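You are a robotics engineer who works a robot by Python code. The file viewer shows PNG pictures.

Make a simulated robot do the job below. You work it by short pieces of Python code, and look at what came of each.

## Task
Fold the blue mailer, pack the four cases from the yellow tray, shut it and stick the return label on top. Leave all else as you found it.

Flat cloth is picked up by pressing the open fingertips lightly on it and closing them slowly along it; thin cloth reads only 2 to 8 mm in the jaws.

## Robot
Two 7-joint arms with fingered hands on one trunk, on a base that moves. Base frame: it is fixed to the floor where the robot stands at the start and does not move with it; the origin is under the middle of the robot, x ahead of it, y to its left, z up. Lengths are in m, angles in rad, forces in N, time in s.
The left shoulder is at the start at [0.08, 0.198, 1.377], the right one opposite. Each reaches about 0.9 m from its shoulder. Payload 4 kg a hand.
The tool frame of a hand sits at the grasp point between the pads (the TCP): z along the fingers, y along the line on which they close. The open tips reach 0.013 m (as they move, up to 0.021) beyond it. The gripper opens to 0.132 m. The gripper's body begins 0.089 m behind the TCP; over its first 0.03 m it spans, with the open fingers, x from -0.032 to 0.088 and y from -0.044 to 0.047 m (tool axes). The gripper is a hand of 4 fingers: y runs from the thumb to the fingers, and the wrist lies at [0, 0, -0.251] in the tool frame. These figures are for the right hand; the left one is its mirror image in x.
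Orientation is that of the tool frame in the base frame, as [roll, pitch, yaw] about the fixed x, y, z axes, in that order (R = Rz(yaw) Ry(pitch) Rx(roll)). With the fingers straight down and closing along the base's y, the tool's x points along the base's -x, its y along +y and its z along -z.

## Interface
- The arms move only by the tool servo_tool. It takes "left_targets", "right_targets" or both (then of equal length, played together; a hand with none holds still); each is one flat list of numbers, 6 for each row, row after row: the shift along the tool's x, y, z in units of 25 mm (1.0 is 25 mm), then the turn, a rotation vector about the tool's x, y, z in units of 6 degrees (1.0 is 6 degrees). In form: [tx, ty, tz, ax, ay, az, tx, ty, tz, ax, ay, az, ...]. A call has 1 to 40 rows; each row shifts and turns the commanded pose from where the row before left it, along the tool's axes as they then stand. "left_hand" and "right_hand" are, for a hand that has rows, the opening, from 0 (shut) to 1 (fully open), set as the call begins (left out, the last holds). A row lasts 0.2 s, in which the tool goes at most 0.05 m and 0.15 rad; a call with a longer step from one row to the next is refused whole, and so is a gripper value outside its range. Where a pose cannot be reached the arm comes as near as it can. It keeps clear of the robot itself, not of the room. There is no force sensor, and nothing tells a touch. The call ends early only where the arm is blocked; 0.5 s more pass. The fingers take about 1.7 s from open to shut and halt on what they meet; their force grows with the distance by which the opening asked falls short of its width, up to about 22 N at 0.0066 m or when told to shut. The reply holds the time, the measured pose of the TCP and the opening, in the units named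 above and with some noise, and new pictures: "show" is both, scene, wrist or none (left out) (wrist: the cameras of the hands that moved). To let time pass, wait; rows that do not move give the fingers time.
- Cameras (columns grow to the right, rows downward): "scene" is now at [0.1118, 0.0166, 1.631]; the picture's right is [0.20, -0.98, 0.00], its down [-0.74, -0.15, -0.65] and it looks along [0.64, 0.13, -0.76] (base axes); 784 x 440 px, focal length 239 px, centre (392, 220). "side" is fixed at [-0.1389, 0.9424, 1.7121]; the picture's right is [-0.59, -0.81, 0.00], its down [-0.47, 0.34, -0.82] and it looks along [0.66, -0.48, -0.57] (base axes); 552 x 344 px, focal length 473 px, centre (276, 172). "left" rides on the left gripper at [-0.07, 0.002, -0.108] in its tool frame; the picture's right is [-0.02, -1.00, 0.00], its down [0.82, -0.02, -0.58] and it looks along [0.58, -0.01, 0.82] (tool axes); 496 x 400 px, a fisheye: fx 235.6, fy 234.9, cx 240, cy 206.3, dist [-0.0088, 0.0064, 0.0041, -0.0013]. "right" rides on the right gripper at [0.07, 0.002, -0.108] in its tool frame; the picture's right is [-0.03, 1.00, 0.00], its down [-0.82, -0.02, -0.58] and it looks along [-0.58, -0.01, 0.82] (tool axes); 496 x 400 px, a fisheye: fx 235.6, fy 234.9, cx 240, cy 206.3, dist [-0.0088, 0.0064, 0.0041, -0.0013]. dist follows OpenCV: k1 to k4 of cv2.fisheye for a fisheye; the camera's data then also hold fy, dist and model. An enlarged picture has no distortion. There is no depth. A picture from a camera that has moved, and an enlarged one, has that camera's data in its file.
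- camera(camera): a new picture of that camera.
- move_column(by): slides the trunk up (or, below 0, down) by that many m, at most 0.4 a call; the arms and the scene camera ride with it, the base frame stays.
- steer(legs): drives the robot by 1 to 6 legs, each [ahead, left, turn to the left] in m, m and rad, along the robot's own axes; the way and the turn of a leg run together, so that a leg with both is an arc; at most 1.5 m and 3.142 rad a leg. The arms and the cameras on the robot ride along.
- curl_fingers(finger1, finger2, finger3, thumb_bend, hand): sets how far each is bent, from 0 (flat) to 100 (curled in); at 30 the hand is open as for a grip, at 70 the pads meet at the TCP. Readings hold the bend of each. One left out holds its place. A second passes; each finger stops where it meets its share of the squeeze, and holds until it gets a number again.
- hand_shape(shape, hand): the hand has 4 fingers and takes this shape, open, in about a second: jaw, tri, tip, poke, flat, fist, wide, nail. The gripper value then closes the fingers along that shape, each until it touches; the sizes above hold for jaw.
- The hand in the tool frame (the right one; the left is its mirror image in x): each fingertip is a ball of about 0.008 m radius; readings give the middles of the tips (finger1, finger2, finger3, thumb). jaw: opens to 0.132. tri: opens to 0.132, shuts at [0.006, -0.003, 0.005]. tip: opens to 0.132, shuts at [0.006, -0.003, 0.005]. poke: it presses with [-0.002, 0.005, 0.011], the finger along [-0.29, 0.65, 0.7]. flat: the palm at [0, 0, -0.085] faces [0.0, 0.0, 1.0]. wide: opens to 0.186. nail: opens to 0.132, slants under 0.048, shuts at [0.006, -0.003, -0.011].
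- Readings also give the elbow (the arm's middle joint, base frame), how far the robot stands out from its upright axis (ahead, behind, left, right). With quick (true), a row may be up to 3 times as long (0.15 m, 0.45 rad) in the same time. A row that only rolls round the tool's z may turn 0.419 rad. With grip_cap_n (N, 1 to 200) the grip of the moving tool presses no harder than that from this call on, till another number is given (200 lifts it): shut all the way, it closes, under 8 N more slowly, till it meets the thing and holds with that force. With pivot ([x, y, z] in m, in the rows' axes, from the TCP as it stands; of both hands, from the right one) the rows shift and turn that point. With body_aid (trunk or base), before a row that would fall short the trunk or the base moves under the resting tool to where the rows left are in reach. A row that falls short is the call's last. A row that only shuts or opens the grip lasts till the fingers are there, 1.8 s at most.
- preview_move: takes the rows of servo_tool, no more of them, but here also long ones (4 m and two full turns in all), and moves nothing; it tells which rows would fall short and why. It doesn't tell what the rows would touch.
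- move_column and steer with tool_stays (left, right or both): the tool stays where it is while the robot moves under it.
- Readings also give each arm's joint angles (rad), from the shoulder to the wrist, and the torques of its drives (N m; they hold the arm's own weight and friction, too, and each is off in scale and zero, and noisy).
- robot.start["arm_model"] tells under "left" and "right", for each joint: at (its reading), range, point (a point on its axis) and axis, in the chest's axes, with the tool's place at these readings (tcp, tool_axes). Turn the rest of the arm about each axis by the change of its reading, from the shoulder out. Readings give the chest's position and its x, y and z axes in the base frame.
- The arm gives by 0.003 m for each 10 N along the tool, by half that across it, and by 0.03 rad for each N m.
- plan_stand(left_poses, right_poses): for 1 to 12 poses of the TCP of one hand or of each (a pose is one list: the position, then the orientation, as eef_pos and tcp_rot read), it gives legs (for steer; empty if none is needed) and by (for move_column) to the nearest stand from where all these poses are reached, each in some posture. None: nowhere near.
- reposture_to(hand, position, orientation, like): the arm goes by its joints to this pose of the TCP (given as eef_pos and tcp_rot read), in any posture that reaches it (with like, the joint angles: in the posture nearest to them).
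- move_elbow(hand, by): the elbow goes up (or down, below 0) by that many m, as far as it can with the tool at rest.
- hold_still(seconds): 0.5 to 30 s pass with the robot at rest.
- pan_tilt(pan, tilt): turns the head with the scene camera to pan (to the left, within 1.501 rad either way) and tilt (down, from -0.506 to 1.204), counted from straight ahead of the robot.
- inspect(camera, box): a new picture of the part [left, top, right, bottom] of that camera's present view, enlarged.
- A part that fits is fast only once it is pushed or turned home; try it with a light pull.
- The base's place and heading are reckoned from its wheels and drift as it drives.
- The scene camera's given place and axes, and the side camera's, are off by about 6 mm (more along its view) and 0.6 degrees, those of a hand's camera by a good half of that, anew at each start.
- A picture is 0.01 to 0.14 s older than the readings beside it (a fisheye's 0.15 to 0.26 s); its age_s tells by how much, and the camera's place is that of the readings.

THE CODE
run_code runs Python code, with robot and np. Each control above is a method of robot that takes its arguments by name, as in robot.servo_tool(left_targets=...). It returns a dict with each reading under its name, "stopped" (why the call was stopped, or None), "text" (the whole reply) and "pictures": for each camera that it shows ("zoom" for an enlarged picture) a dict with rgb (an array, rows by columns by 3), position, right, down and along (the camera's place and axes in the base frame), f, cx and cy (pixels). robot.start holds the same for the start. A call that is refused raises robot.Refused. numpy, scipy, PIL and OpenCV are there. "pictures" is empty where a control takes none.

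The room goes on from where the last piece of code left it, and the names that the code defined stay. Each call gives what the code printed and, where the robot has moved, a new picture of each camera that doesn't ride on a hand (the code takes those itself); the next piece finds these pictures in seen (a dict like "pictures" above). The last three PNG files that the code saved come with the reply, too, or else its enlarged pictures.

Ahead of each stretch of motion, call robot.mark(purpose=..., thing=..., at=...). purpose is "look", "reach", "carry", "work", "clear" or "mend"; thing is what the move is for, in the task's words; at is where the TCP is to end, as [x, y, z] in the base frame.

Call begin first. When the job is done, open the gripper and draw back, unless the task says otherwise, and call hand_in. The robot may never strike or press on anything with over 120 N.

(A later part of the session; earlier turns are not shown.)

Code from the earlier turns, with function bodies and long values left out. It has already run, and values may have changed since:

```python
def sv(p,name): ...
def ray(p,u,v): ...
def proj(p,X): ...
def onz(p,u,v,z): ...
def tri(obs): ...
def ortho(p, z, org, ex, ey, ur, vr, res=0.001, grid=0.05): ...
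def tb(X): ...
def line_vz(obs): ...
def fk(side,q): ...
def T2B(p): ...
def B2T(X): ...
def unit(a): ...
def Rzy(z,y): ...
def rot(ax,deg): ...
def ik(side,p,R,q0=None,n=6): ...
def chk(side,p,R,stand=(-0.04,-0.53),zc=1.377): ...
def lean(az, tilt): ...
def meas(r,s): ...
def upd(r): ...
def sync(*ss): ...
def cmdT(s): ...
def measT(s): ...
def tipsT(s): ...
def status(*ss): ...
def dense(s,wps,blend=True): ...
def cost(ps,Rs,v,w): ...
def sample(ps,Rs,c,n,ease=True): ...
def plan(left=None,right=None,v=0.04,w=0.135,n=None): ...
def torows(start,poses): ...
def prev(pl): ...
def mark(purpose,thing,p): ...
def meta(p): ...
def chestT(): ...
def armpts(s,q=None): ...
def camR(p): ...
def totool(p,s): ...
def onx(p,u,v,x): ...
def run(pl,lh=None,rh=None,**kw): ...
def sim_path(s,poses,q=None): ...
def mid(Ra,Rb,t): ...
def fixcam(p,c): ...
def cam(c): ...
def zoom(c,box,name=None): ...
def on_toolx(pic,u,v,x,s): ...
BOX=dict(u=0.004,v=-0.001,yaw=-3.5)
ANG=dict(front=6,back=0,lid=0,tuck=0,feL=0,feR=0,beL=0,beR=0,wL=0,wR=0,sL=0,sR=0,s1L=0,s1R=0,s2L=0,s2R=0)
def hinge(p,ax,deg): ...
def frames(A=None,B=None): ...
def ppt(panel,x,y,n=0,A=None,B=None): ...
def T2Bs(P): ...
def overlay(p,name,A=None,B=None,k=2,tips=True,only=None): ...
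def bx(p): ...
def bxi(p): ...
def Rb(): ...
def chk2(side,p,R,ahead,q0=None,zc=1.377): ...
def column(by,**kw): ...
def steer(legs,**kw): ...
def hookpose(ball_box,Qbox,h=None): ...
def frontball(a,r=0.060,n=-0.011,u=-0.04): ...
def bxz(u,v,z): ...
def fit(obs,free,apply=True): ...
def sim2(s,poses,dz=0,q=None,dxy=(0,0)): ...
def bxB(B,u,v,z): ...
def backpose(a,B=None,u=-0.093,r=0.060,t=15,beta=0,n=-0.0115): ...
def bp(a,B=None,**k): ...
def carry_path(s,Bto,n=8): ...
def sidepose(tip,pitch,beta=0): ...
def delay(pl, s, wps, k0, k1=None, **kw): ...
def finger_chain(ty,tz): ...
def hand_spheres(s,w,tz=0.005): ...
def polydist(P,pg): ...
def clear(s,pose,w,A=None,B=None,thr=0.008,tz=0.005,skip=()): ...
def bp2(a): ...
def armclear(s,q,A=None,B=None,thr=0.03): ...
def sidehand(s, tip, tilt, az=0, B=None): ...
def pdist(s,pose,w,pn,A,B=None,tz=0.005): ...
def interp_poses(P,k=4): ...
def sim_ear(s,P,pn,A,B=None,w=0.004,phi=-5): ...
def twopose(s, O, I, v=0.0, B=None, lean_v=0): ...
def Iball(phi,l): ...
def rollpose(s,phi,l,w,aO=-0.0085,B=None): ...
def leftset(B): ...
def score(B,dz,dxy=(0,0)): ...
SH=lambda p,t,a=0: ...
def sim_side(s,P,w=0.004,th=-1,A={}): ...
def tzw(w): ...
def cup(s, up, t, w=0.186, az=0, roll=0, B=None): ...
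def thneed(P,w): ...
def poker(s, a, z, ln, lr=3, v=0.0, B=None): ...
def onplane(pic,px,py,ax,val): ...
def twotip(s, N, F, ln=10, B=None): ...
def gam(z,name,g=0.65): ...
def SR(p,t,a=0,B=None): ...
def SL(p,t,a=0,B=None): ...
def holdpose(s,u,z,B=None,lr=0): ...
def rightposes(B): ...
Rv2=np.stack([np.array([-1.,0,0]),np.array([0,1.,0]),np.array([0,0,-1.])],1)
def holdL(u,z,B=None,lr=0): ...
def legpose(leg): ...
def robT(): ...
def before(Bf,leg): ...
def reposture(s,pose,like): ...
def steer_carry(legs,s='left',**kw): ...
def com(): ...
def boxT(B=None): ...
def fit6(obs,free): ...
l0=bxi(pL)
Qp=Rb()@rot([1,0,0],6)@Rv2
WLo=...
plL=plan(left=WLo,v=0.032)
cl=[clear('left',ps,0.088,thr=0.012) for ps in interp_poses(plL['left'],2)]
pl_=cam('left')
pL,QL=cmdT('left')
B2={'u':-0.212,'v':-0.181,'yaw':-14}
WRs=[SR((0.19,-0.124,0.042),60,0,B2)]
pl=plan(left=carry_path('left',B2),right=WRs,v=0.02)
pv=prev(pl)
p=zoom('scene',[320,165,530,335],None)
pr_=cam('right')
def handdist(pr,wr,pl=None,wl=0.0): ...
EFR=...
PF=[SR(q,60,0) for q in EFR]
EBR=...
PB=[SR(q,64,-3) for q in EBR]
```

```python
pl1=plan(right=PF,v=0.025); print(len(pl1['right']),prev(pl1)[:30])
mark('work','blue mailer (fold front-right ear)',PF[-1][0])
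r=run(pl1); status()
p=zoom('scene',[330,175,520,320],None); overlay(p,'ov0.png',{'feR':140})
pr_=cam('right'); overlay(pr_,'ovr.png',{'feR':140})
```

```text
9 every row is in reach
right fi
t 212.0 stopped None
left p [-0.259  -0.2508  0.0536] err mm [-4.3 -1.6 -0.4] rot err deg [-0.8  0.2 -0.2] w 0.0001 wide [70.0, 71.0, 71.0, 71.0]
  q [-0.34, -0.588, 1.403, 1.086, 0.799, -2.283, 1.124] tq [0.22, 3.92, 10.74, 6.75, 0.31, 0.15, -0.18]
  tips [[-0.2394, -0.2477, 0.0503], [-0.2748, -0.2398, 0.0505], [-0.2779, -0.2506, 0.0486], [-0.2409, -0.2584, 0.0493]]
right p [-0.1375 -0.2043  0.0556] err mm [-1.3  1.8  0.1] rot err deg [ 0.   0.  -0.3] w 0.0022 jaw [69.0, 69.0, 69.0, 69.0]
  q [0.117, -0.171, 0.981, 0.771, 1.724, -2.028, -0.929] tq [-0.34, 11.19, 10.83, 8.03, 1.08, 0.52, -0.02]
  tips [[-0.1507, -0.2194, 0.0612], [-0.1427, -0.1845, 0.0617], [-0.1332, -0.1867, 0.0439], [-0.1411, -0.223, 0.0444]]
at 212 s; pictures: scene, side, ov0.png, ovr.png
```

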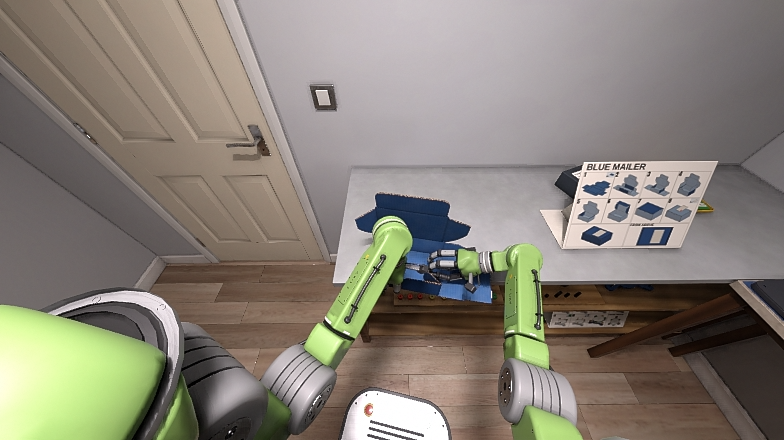

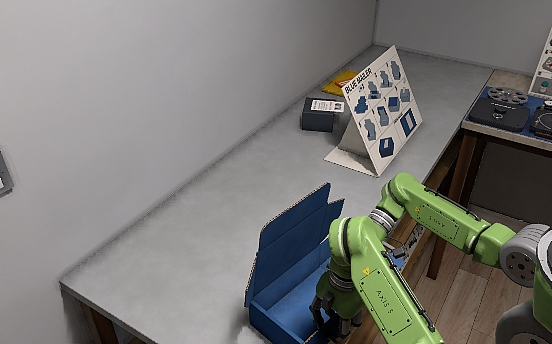

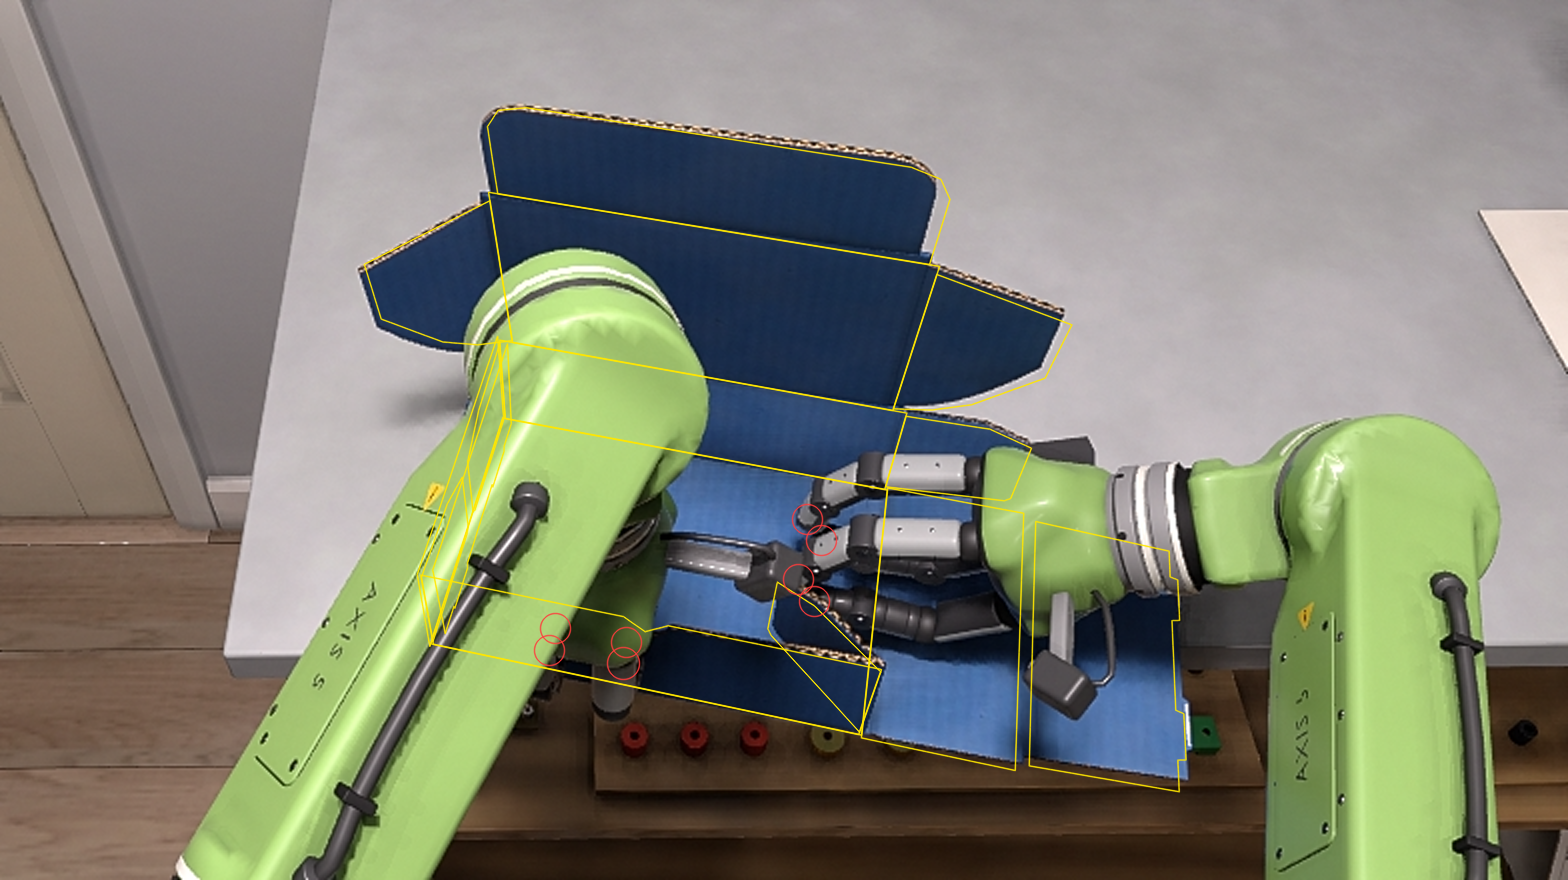

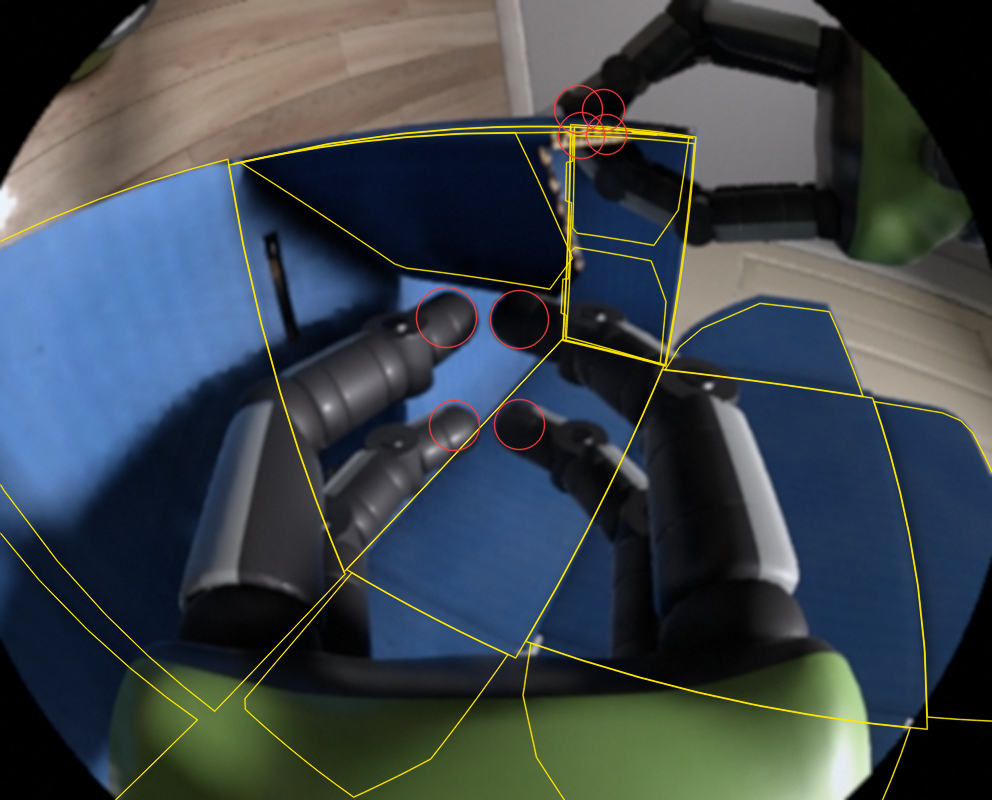

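```python
BOX.update(u=-0.2145,v=-0.179,yaw=-12.4); ANG.update(feR=73)
PL=[SR((0.083,0.018,0.056),60,-3),SR((0.075,0.03,0.115),62,-15),SR((0.062,0.075,0.14),62,-28),SR((0.06,0.09,0.142),62,-30)]
ld=9
for P in interp_poses([cmdT('right')]+PL,3):
    def dd(l): return min([pdist('right',P,0.004,pn,{'lid':l})+(pn,) for pn in('lid','tuck','wR')],key=lambda t:t[0])
    while ld>-60 and dd(ld)[0]<0: ld-=1
    print(bxi(P[0]).round(3),ld,dd(ld)[1],dd(ld)[3],round(dd(ld)[0]*1000),clear('right',P,0.004,{'lid':ld},thr=0.008,skip=('lid','tuck','wR')),handdist(P,0.004))
PO=[PL[-1],SR((0.11,0.04,0.14),62,-20),SR((0.205,0.03,0.105),61,-12),SR((0.232,0.08,0.055),60,-10),SR((0.215,0.118,0.043),60,-10),SR(EBR[0],60,-10)]
for P in interp_poses(PO,3): print(bxi(P[0]).round(3),clear('right',P,0.004,{'lid':-5},thr=0.015))
print(sim2('right',PL+PO).round(2))
```

```text
[ 0.082 -0.01   0.047] 9 body wR 40 {'feR': ('cam-f1', -10)} (64, 'cam+f1', 'camera')
[ 0.084 -0.001  0.051] 9 body wR 32 {'feR': ('cam-f1', -10)} (69, 'cam+f1', 'camera')
[0.086 0.009 0.055] 9 body wR 23 {'feR': ('cam-f1', -10)} (74, 'cam+tip', 'cam+f1')
[0.087 0.018 0.058] 9 body wR 15 {'feR': ('cam-f1', -4)} (80, 'cam+tip', 'cam+f1')
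[0.085 0.021 0.078] 9 body wR 14 {'feR': ('cam-f1', 0)} (76, 'cam+f1', 'camera')
[0.082 0.025 0.098] 9 body wR 13 {} (74, 'cam+f1', 'camera')
[0.079 0.029 0.117] 9 far+f1 lid 7 {} (69, 'camera', 'camera')
[0.075 0.044 0.126] 3 far+tip lid 0 {} (62, 'camera', 'camera')
[0.07  0.058 0.134] -11 far+tip lid 1 {} (58, 'camera', 'camera')
[0.066 0.073 0.142] -23 far-tip lid 1 {} (55, 'camera', 'camera')
[0.065 0.078 0.143] -27 far-tip lid 1 {} (57, 'camera', 'camera')
[0.065 0.083 0.144] -31 far-tip lid 1 {} (58, 'camera', 'camera')
[0.064 0.088 0.144] -34 far-tip lid 0 {} (60, 'camera', 'camera')
[0.064 0.088 0.144] {'lid': ('far+f0', -10), 'tuck': ('far+f0', 4), 'wR': ('far-f1', -10)}
[0.081 0.071 0.144] {'lid': ('far+f1', -10), 'wR': ('far-f2', -7)}
[0.097 0.055 0.143] {'lid': ('far+tip', -2), 'wR': ('far-tip', 0)}
[0.114 0.038 0.142] {'wR': ('far+tip', 15)}
[0.146 0.035 0.131] {}
[0.178 0.032 0.119] {}
[0.209 0.029 0.107] {}
[0.218 0.046 0.091] {}
[0.227 0.063 0.074] {}
[0.236 0.079 0.058] {}
[0.231 0.092 0.054] {}
[0.225 0.105 0.05 ] {}
[0.219 0.117 0.046] {}
[0.206 0.116 0.045] {'beR': ('cam+tip', 12)}
[0.193 0.115 0.044] {'beR': ('cam+f2', 7)}
[0.18  0.113 0.044] {'beR': ('cam-f2', 3)}
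[[ 0.    0.13 -0.08  0.95  0.73  1.71 -2.01 -0.91]
 [ 0.    0.11 -0.28  1.11  0.94  1.64 -1.84 -0.74]
 [ 0.    0.03 -0.29  1.12  1.01  1.42 -1.56 -0.64]
 [ 0.    0.02 -0.26  1.12  0.98  1.37 -1.51 -0.63]
 [ 0.    0.02 -0.26  1.12  0.98  1.37 -1.51 -0.63]
 [ 0.    0.18 -0.32  1.18  0.96  1.65 -1.87 -0.67]
 [ 0.    0.4  -0.1   1.09  0.68  1.87 -2.23 -0.77]
 [ 0.    0.4   0.32  0.7   0.47  1.76 -2.13 -1.02]
 [ 0.    0.35  0.56  0.45  0.38  1.68 -1.99 -1.15]
 [ 0.    0.28  0.44  0.54  0.46  1.67 -1.94 -1.11]]
at 212 s; pictures: none, as the robot has not moved
```

```python
pl1=plan(right=PL,v=0.03); print(len(pl1['right']),prev(pl1)[:30])
mark('work','blue mailer (lean the lid back)',PL[-1][0])
r=run(pl1)
p=zoom('scene',[330,150,520,320],None); overlay(p,'ov1.png',{'lid':-34})
pl2=plan(right=PO[1:-1],v=0.04); print(len(pl2['right']),prev(pl2)[:30])
mark('reach','blue mailer (back-right ear)',PO[-2][0])
r=run(pl2); status()
ANG.update(lid=-10)
p=zoom('scene',[330,160,530,320],None); overlay(p,'ov0.png')
pr_=cam('right'); overlay(pr_,'ovr.png')
```

```text
7 every row is in reach
right fi
9 every row is in reach
right fi
t 216.1 stopped None
left p [-0.2568 -0.2522  0.0543] err mm [-2.  -3.   0.3] rot err deg [-0.3  0.5 -0. ] w 0.0001 wide [70.0, 71.0, 71.0, 71.0]
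  q [-0.346, -0.597, 1.4, 1.1, 0.787, -2.276, 1.121] tq [0.3, 3.21, 10.96, 6.63, 0.26, -0.09, -0.14]
  tips [[-0.2377, -0.2482, 0.0513], [-0.2726, -0.2412, 0.0514], [-0.2757, -0.2532, 0.0493], [-0.2386, -0.2598, 0.0499]]
right p [ 0.0231 -0.1105  0.0538] err mm [-1.7  1.1  0.3] rot err deg [0.1 0.3 0.1] w 0.003 jaw [68.0, 69.0, 69.0, 69.0]
  q [0.346, 0.564, 0.45, 0.382, 1.688, -1.988, -1.152] tq [-0.64, 18.06, 11.17, 7.46, 0.82, 0.44, 0.06]
  tips [[0.0078, -0.1233, 0.0597], [0.0208, -0.0896, 0.0593], [0.0306, -0.0939, 0.0431], [0.0167, -0.1284, 0.0426]]
at 216 s; pictures: scene, side, ov1.png, ov0.png, ovr.png
```

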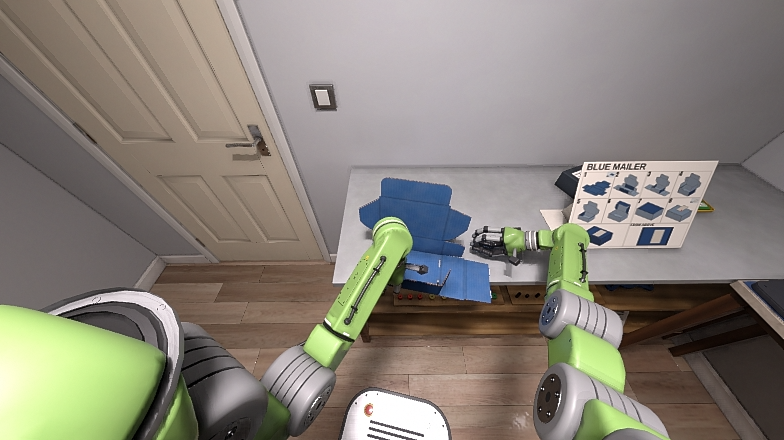

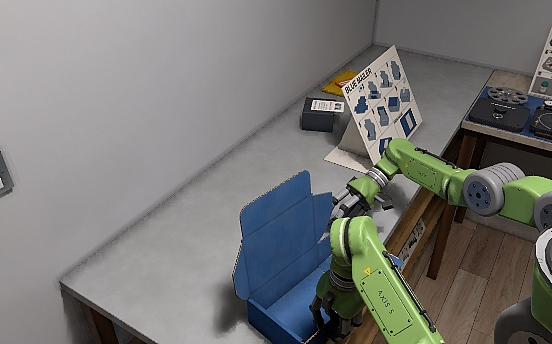

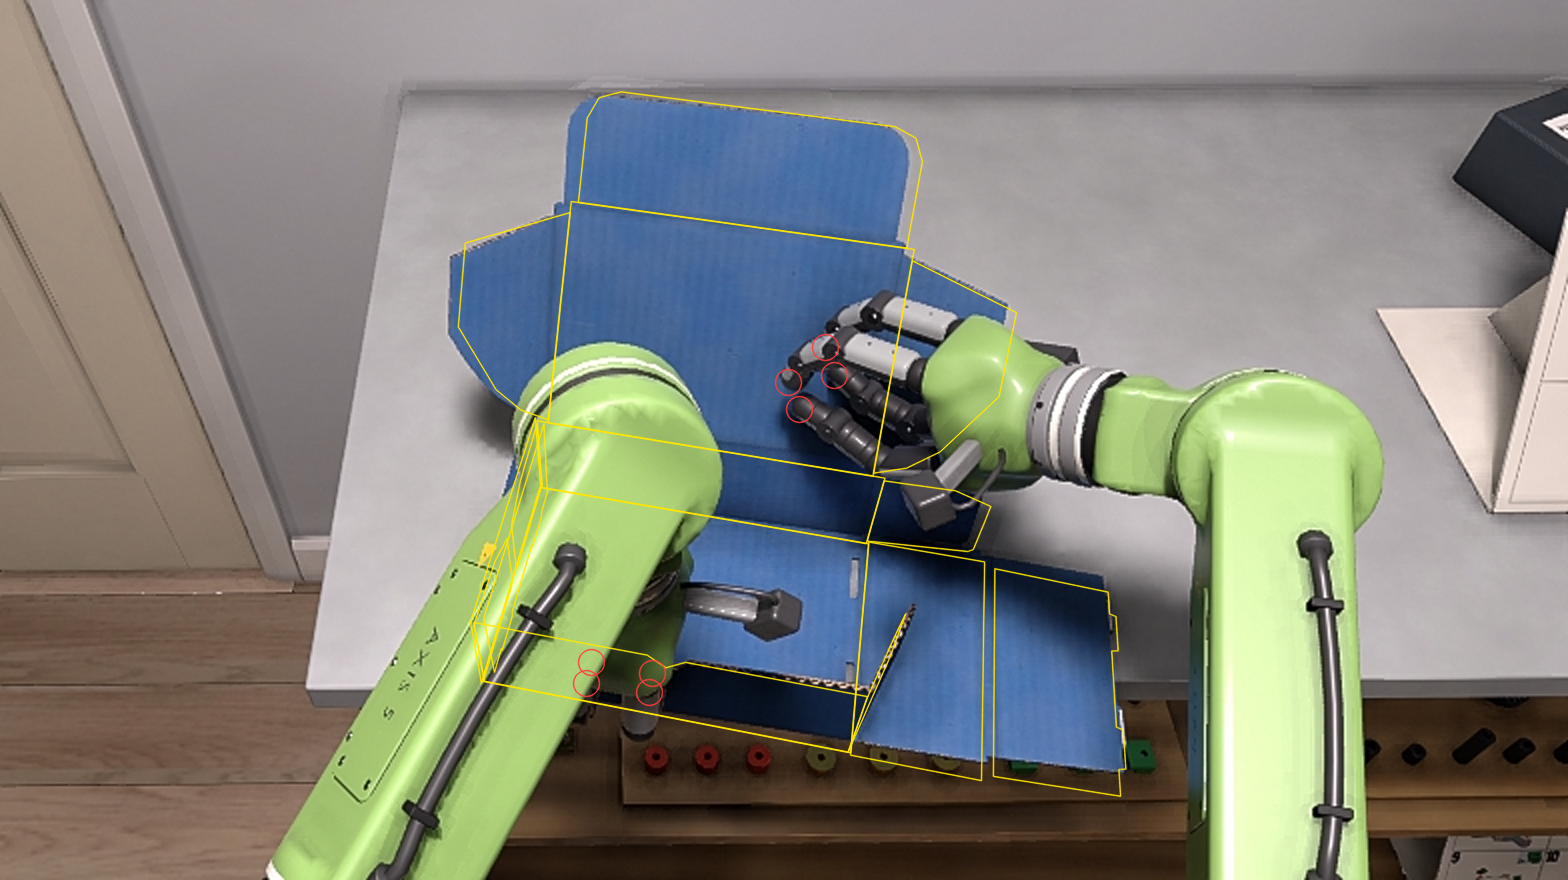

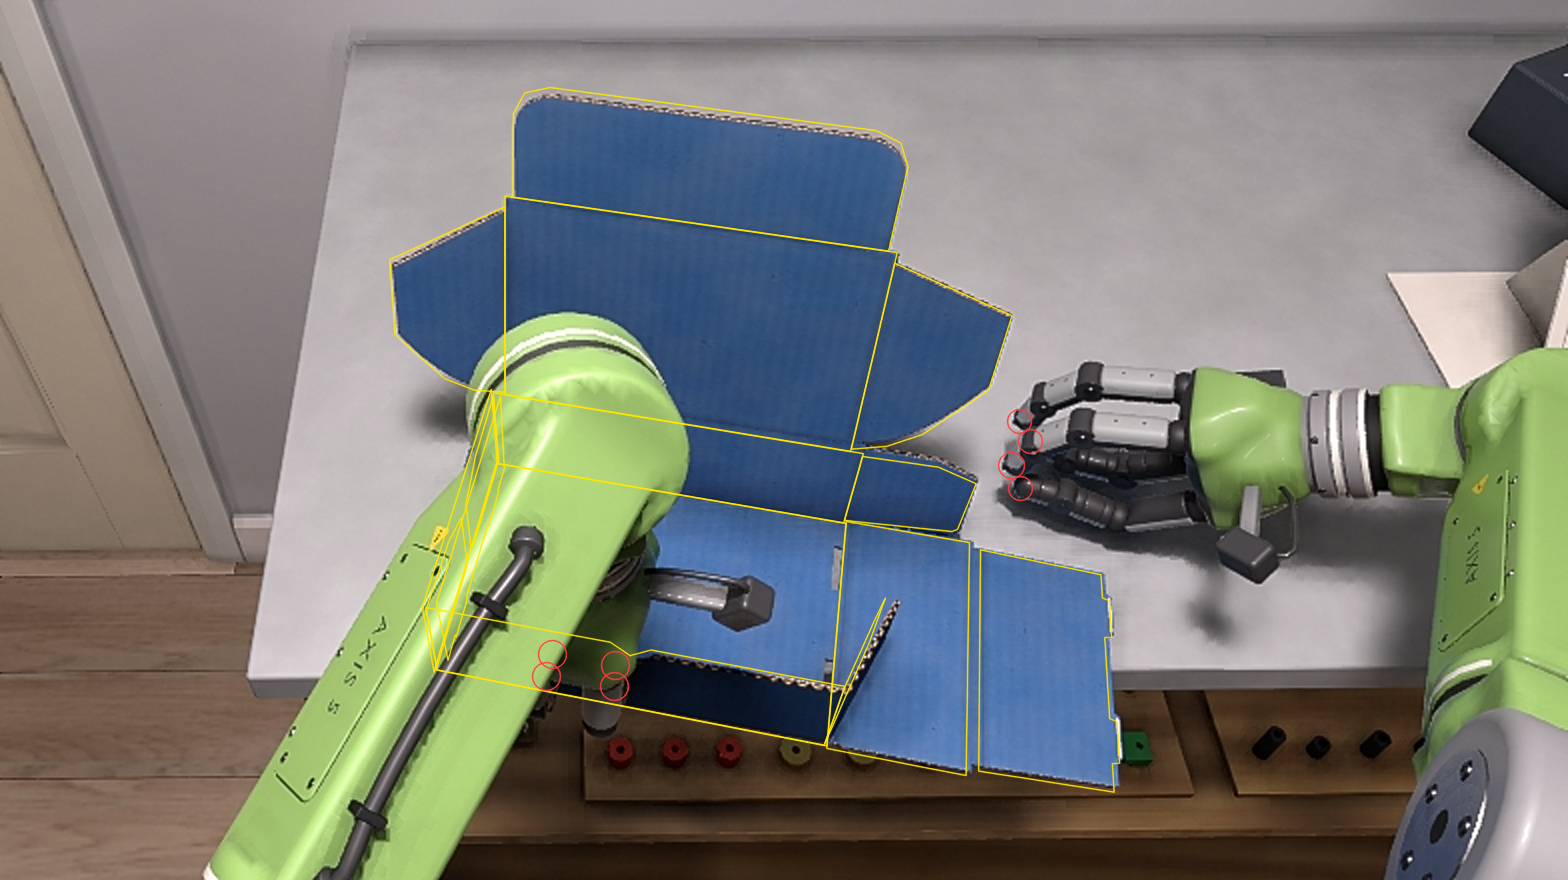

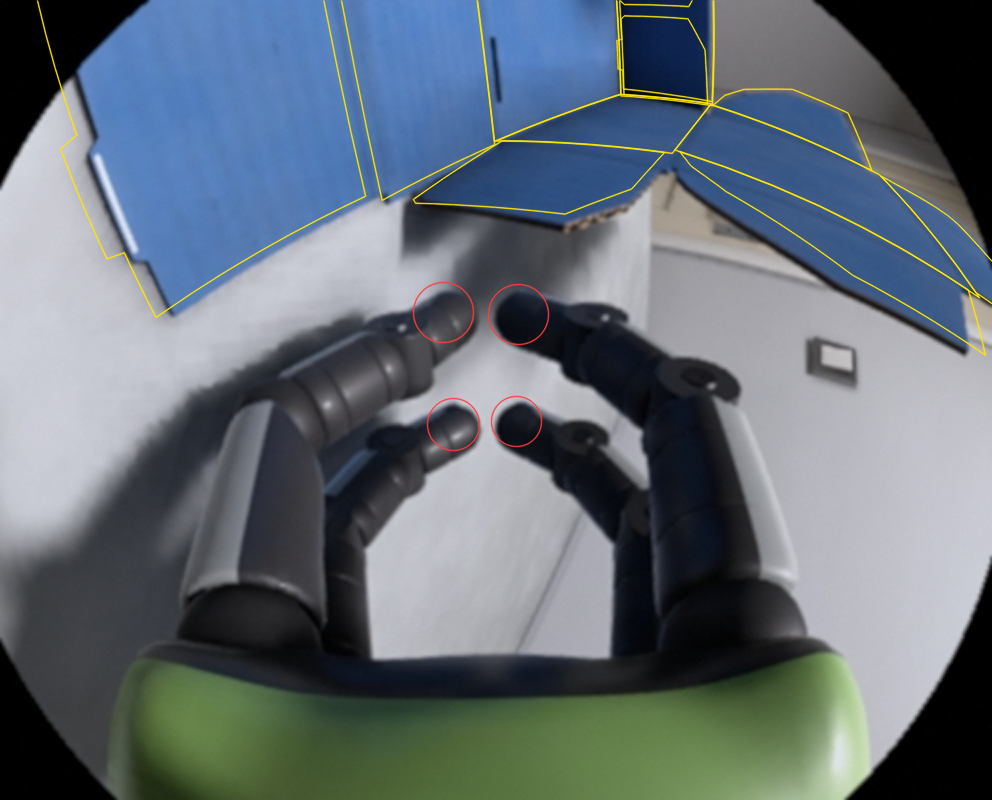

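```python
ANG.update(back=85,lid=-3,feR=66,front=88)
EBR=[(0.178,0.118,0.041),(0.17,0.076,0.042),(0.153,0.045,0.044),(0.127,0.018,0.045),(0.098,0.003,0.045),(0.075,0.013,0.044)]
PB=[SR(q,t,a) for q,t,a in zip(EBR,[61,63,64,64,62,60],[-9,-7,-5,-3,-2,-2])]
sim_ear('right',[cmdT('right')]+PB,'beR',{})
for bk in(85,92): print([clear('right',P,0.004,{'back':bk},thr=0.02).get('wR') for P in interp_poses(PB,2)])
pl1=plan(right=PB,v=0.025); print(len(pl1['right']),prev(pl1)[:30])
mark('work','blue mailer (fold back-right ear)',PB[-1][0])
r=run(pl1); status()
p=zoom('scene',[330,175,520,320],None); overlay(p,'ov0.png',{'beR':140,'feR':115})
pr_=cam('right'); overlay(pr_,'ovr.png',{'beR':140,'feR':115})
```

```text
phi -5 cam+tip gap 20 l,r 0.095 0.054 {}
  phi -5 cam+f2 gap 4 l,r 0.062 0.063 {}
  phi 34.0 cam+tip gap 0 l,r 0.053 0.049 {}
  phi 67.0 cam+tip gap 0 l,r 0.061 0.049 {}
  phi 91.0 far+tip gap 1 l,r 0.043 0.05 {'feR': ('cam-f2', 3)}
  phi 119.5 far+tip gap 1 l,r 0.06 0.049 {'feR': ('cam-f1', -10)}
  phi 142.0 far+tip gap 1 l,r 0.063 0.049 {'feR': ('cam-f0', -5)}
[None, None, None, None, None, None, None, None, None, None, None]
[None, None, None, None, ('far+f1', 19), ('far+f1', 19), None, None, None, None, None]
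10 every row is in reach
right fi
t 218.6 stopped None
left p [-0.2572 -0.2522  0.0542] err mm [-2.5 -3.   0.2] rot err deg [-0.5  0.3 -0.2] w 0.0001 wide [71.0, 71.0, 71.0, 70.0]
  q [-0.342, -0.539, 1.281, 1.18, 0.815, -2.313, 1.141] tq [0.07, 3.47, 11.02, 7.0, 0.16, 0.18, -0.08]
  tips [[-0.2377, -0.2489, 0.051], [-0.273, -0.2412, 0.0512], [-0.2761, -0.2531, 0.0491], [-0.2412, -0.2618, 0.0483]]
right p [-0.1369 -0.1826  0.055 ] err mm [-2.6  0.8  0.5] rot err deg [ 0.3  0.2 -0. ] w 0.0037 jaw [69.0, 69.0, 69.0, 69.0]
  q [0.106, -0.03, 0.791, 0.822, 1.712, -1.997, -0.937] tq [-0.34, 11.84, 10.69, 8.14, 0.9, 0.59, -0.02]
  tips [[-0.1503, -0.1975, 0.0608], [-0.142, -0.1624, 0.0605], [-0.1317, -0.1651, 0.0444], [-0.1414, -0.2005, 0.0441]]
at 219 s; pictures: scene, side, ov0.png, ovr.png
```

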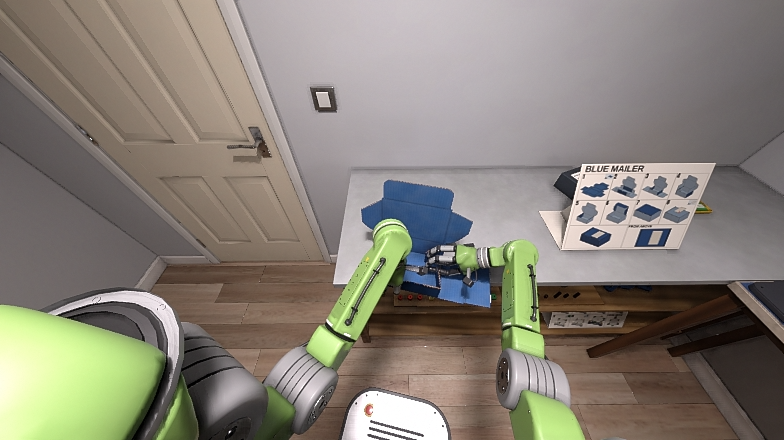

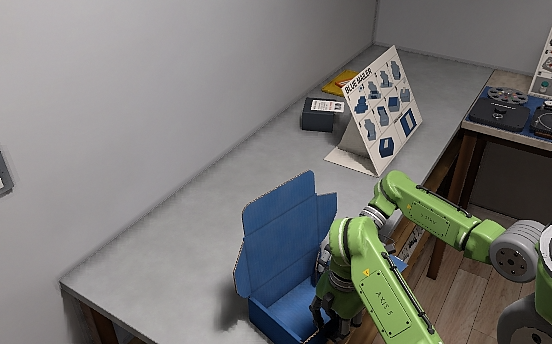

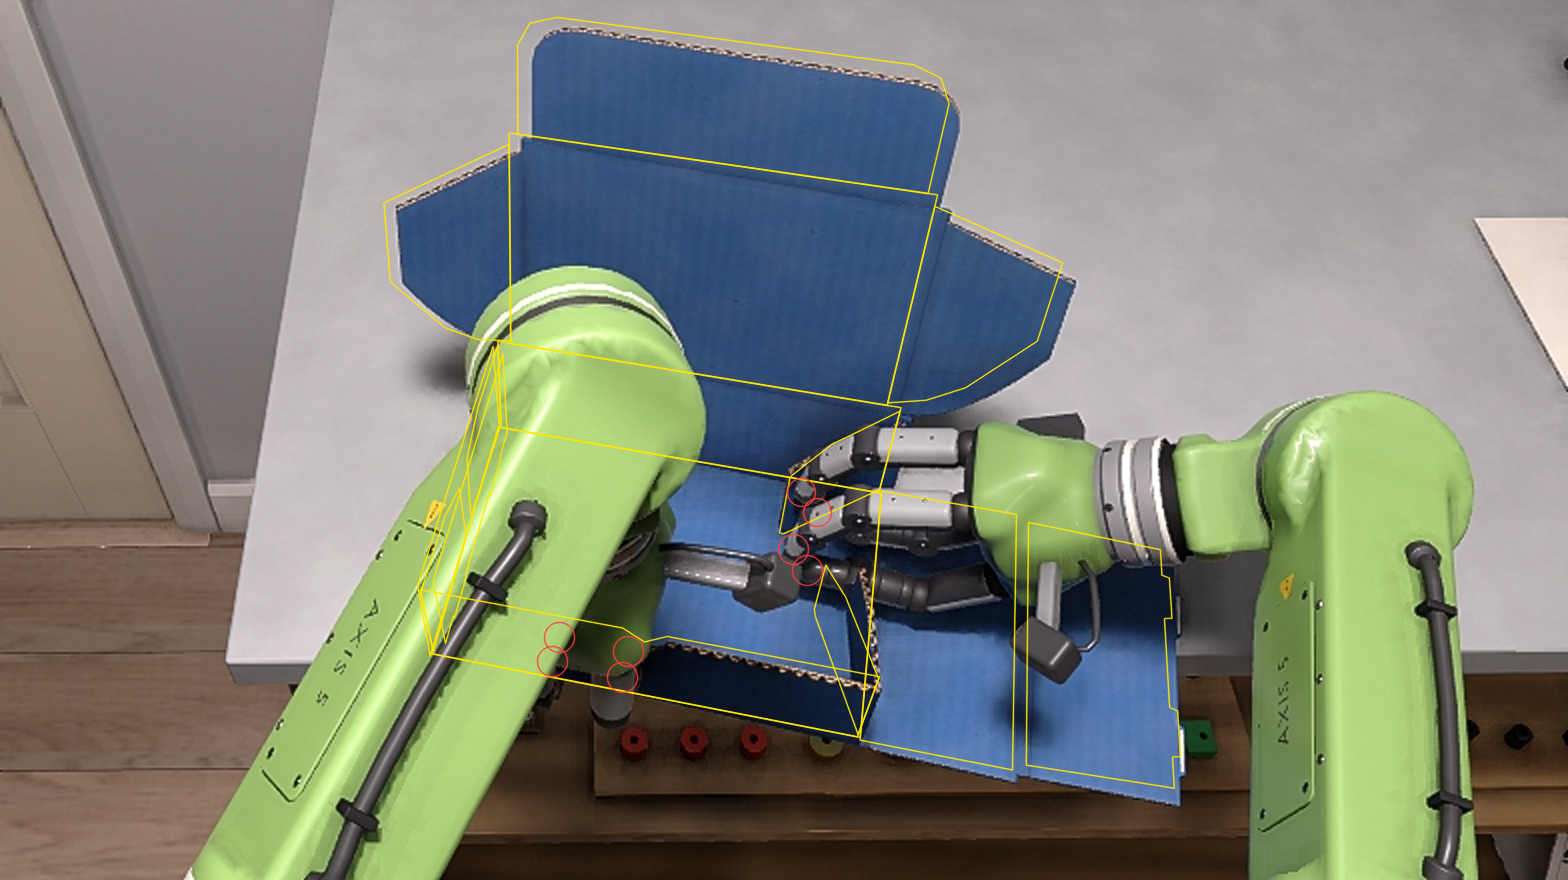

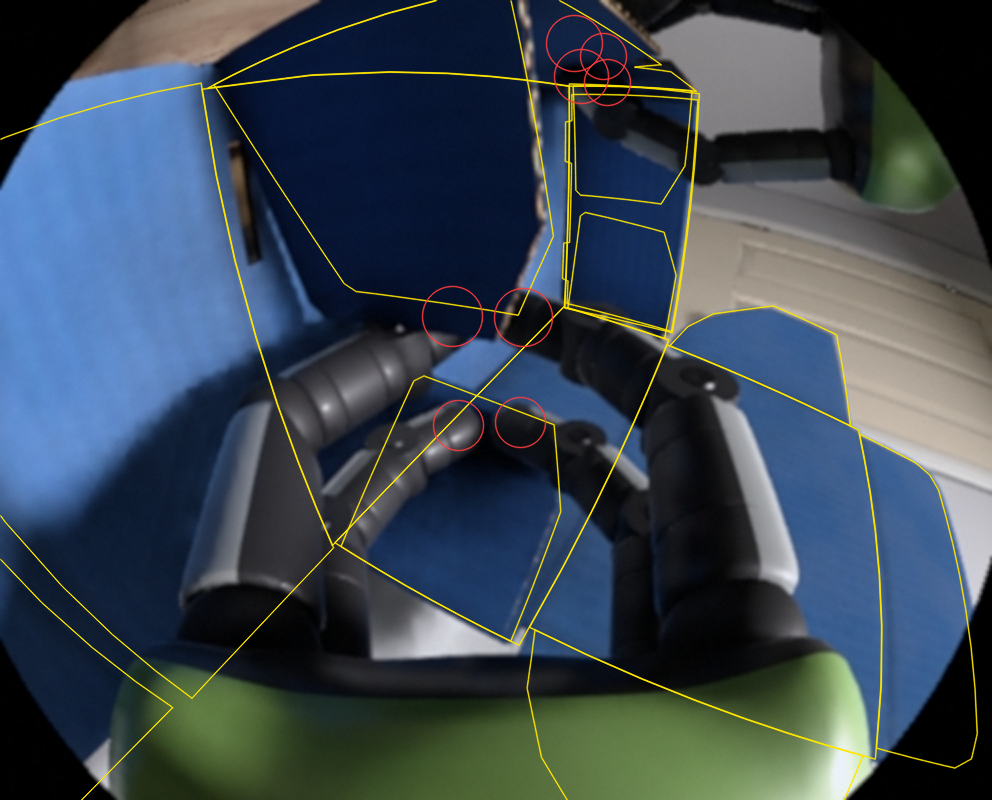

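```python
BOX.update(yaw=-13.2,u=-0.2135,v=-0.180)
PX=[SR((0.071,0.024,0.044),60,-5),SR((0.068,0.034,0.044),60,-8)]
sim_ear('right',[cmdT('right')]+PX,'beR',{'feR':70},phi=130)
mark('work','blue mailer (crease back-right ear)',PX[-1][0])
r=run({'right':PX}); status()
p=zoom('scene',[330,175,520,320],None); overlay(p,'ov0.png',{'beR':158,'feR':68})
pr_=cam('right'); overlay(pr_,'ovr.png',{'beR':158,'feR':68})
```

```text
phi 143.5 far+tip gap 0 l,r 0.063 0.049 {'feR': ('cam-f1', -3)}
  phi 152.5 far+tip gap 1 l,r 0.057 0.05 {'feR': ('cam-f0', 0)}
  phi 163.0 far+tip gap 1 l,r 0.053 0.051 {}
t 219.5 stopped None
left p [-0.2571 -0.2522  0.0543] err mm [-2.4 -3.   0.3] rot err deg [-0.5  0.3 -0.1] w 0.0001 wide [71.0, 71.0, 71.0, 70.0]
  q [-0.342, -0.539, 1.295, 1.182, 0.833, -2.337, 1.161] tq [-0.06, 3.36, 10.33, 6.84, 0.03, -0.11, -0.23]
  tips [[-0.2376, -0.2489, 0.0511], [-0.2729, -0.2412, 0.0513], [-0.276, -0.2532, 0.0492], [-0.2405, -0.2611, 0.0493]]
right p [-0.1358 -0.1622  0.0543] err mm [-0.3  1.8 -0.2] rot err deg [ 0.2  0.  -0. ] w 0.0043 jaw [69.0, 68.0, 69.0, 69.0]
  q [0.089, -0.058, 0.787, 0.892, 1.635, -1.859, -0.904] tq [0.11, 12.31, 10.85, 7.74, 0.97, 0.65, 0.06]
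  tips [[-0.1509, -0.1753, 0.0601], [-0.1391, -0.1422, 0.0613], [-0.1285, -0.1455, 0.0437], [-0.1424, -0.1795, 0.0435]]
at 219 s; pictures: scene, side, ov0.png, ovr.png
```

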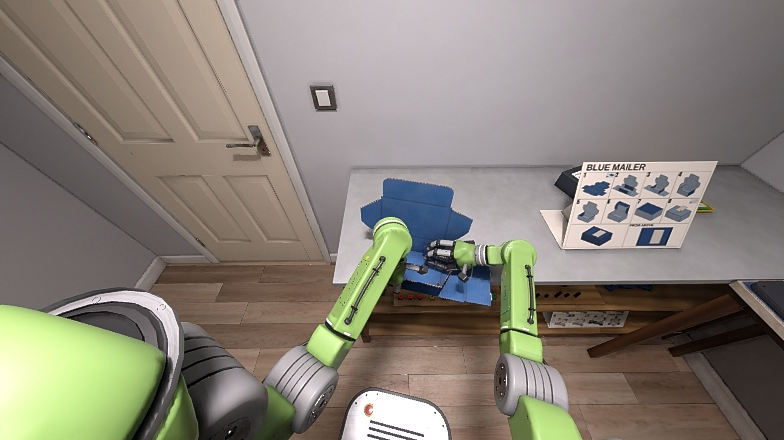

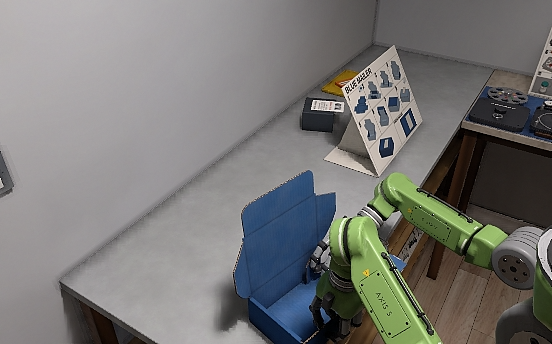

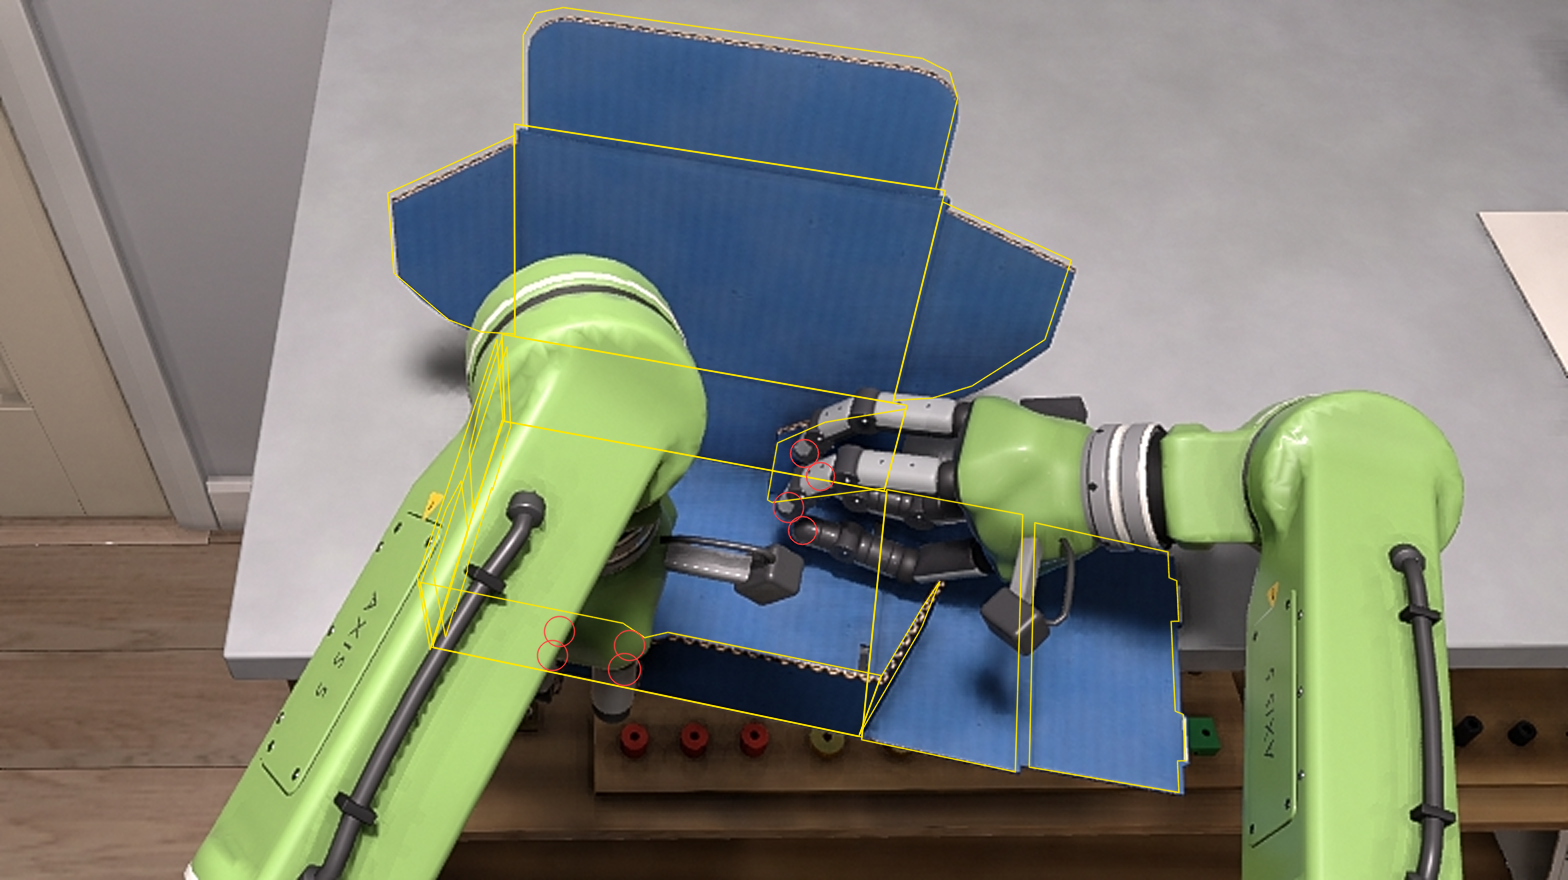

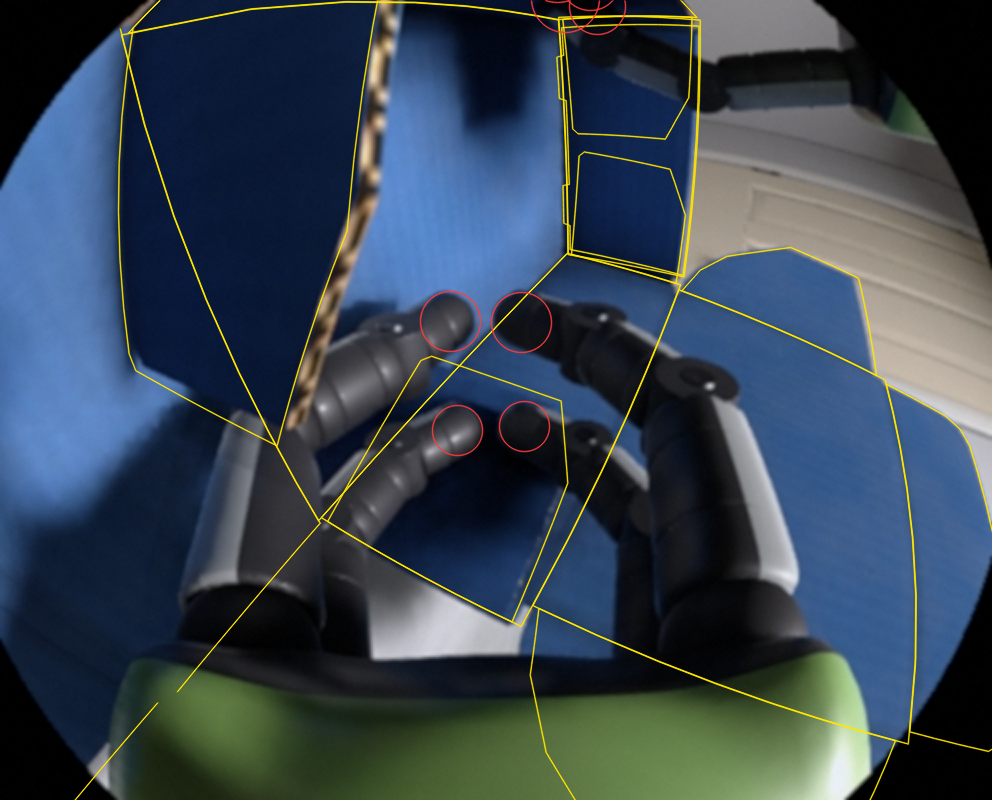

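```python
BOX.update(yaw=-13.2,u=-0.213,v=-0.181)
PX=[SR((0.067,0.044,0.044),60,-8)]
mark('work','blue mailer (crease back-right ear)',PX[-1][0])
r=run({'right':PX})
pr_=cam('right'); overlay(pr_,'ov1.png',{'beR':172,'feR':68})
PF2=[SR((0.10,0.032,0.045),60,-6),SR((0.148,0.024,0.046),60,-3),SR((0.166,-0.002,0.046),60,0),SR((0.152,-0.022,0.046),60,0),SR((0.126,-0.016,0.046),60,0),SR((0.098,-0.002,0.046),60,0),SR((0.076,-0.01,0.045),60,3),SR((0.069,-0.03,0.045),60,6),SR((0.067,-0.041,0.045),60,8)]
sim_ear('right',PF2[2:],'feR',{'beR':140},phi=68); print(handdist(PF2[-1],0.004))
pl1=plan(right=PF2,v=0.025); print(len(pl1['right']),prev(pl1)[:30])
mark('work','blue mailer (crease front-right ear)',PF2[-1][0])
r=run(pl1); status()
p=zoom('scene',[330,175,520,320],None); overlay(p,'ov0.png',{'beR':84,'feR':170})
pr_=cam('right'); overlay(pr_,'ovr.png',{'beR':84,'feR':170})
```

```text
phi 68 cam+tip gap 12 l,r 0.071 0.053 {}
  phi 68 far+tip gap 2 l,r 0.08 0.052 {}
  phi 95.0 cam+tip gap 1 l,r 0.042 0.053 {}
  phi 120.5 cam+tip gap 1 l,r 0.059 0.053 {}
  phi 140.0 cam+tip gap 0 l,r 0.063 0.052 {}
  phi 161.0 cam+tip gap 1 l,r 0.054 0.053 {}
  phi 173.0 cam+tip gap 1 l,r 0.05 0.053 {}
(45, 'cam+f1', 'camera')
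12 every row is in reach
right fi
t 223.1 stopped None
left p [-0.2587 -0.2503  0.0539] err mm [-4.  -1.1 -0.1] rot err deg [-0.4  0.3 -0.3] w 0.0001 wide [71.0, 71.0, 71.0, 70.0]
  q [-0.344, -0.539, 1.295, 1.182, 0.833, -2.339, 1.157] tq [0.26, 3.96, 10.66, 6.78, -0.02, 0.05, -0.11]
  tips [[-0.2392, -0.2471, 0.0507], [-0.2745, -0.2392, 0.0509], [-0.2775, -0.2503, 0.0483], [-0.2415, -0.2589, 0.0481]]
right p [-0.1553 -0.2345  0.0551] err mm [-2.4  2.1 -0.4] rot err deg [ 0.2 -0.1  0. ] w 0.004 jaw [69.0, 69.0, 69.0, 69.0]
  q [0.091, -0.147, 0.888, 0.874, 1.831, -2.215, -0.857] tq [-0.93, 10.52, 9.94, 7.55, 0.95, 0.5, 0.06]
  tips [[-0.1662, -0.2513, 0.0608], [-0.1632, -0.2157, 0.0618], [-0.1529, -0.2164, 0.0445], [-0.1568, -0.2529, 0.0442]]
at 223 s; pictures: scene, side, ov1.png, ov0.png, ovr.png
```

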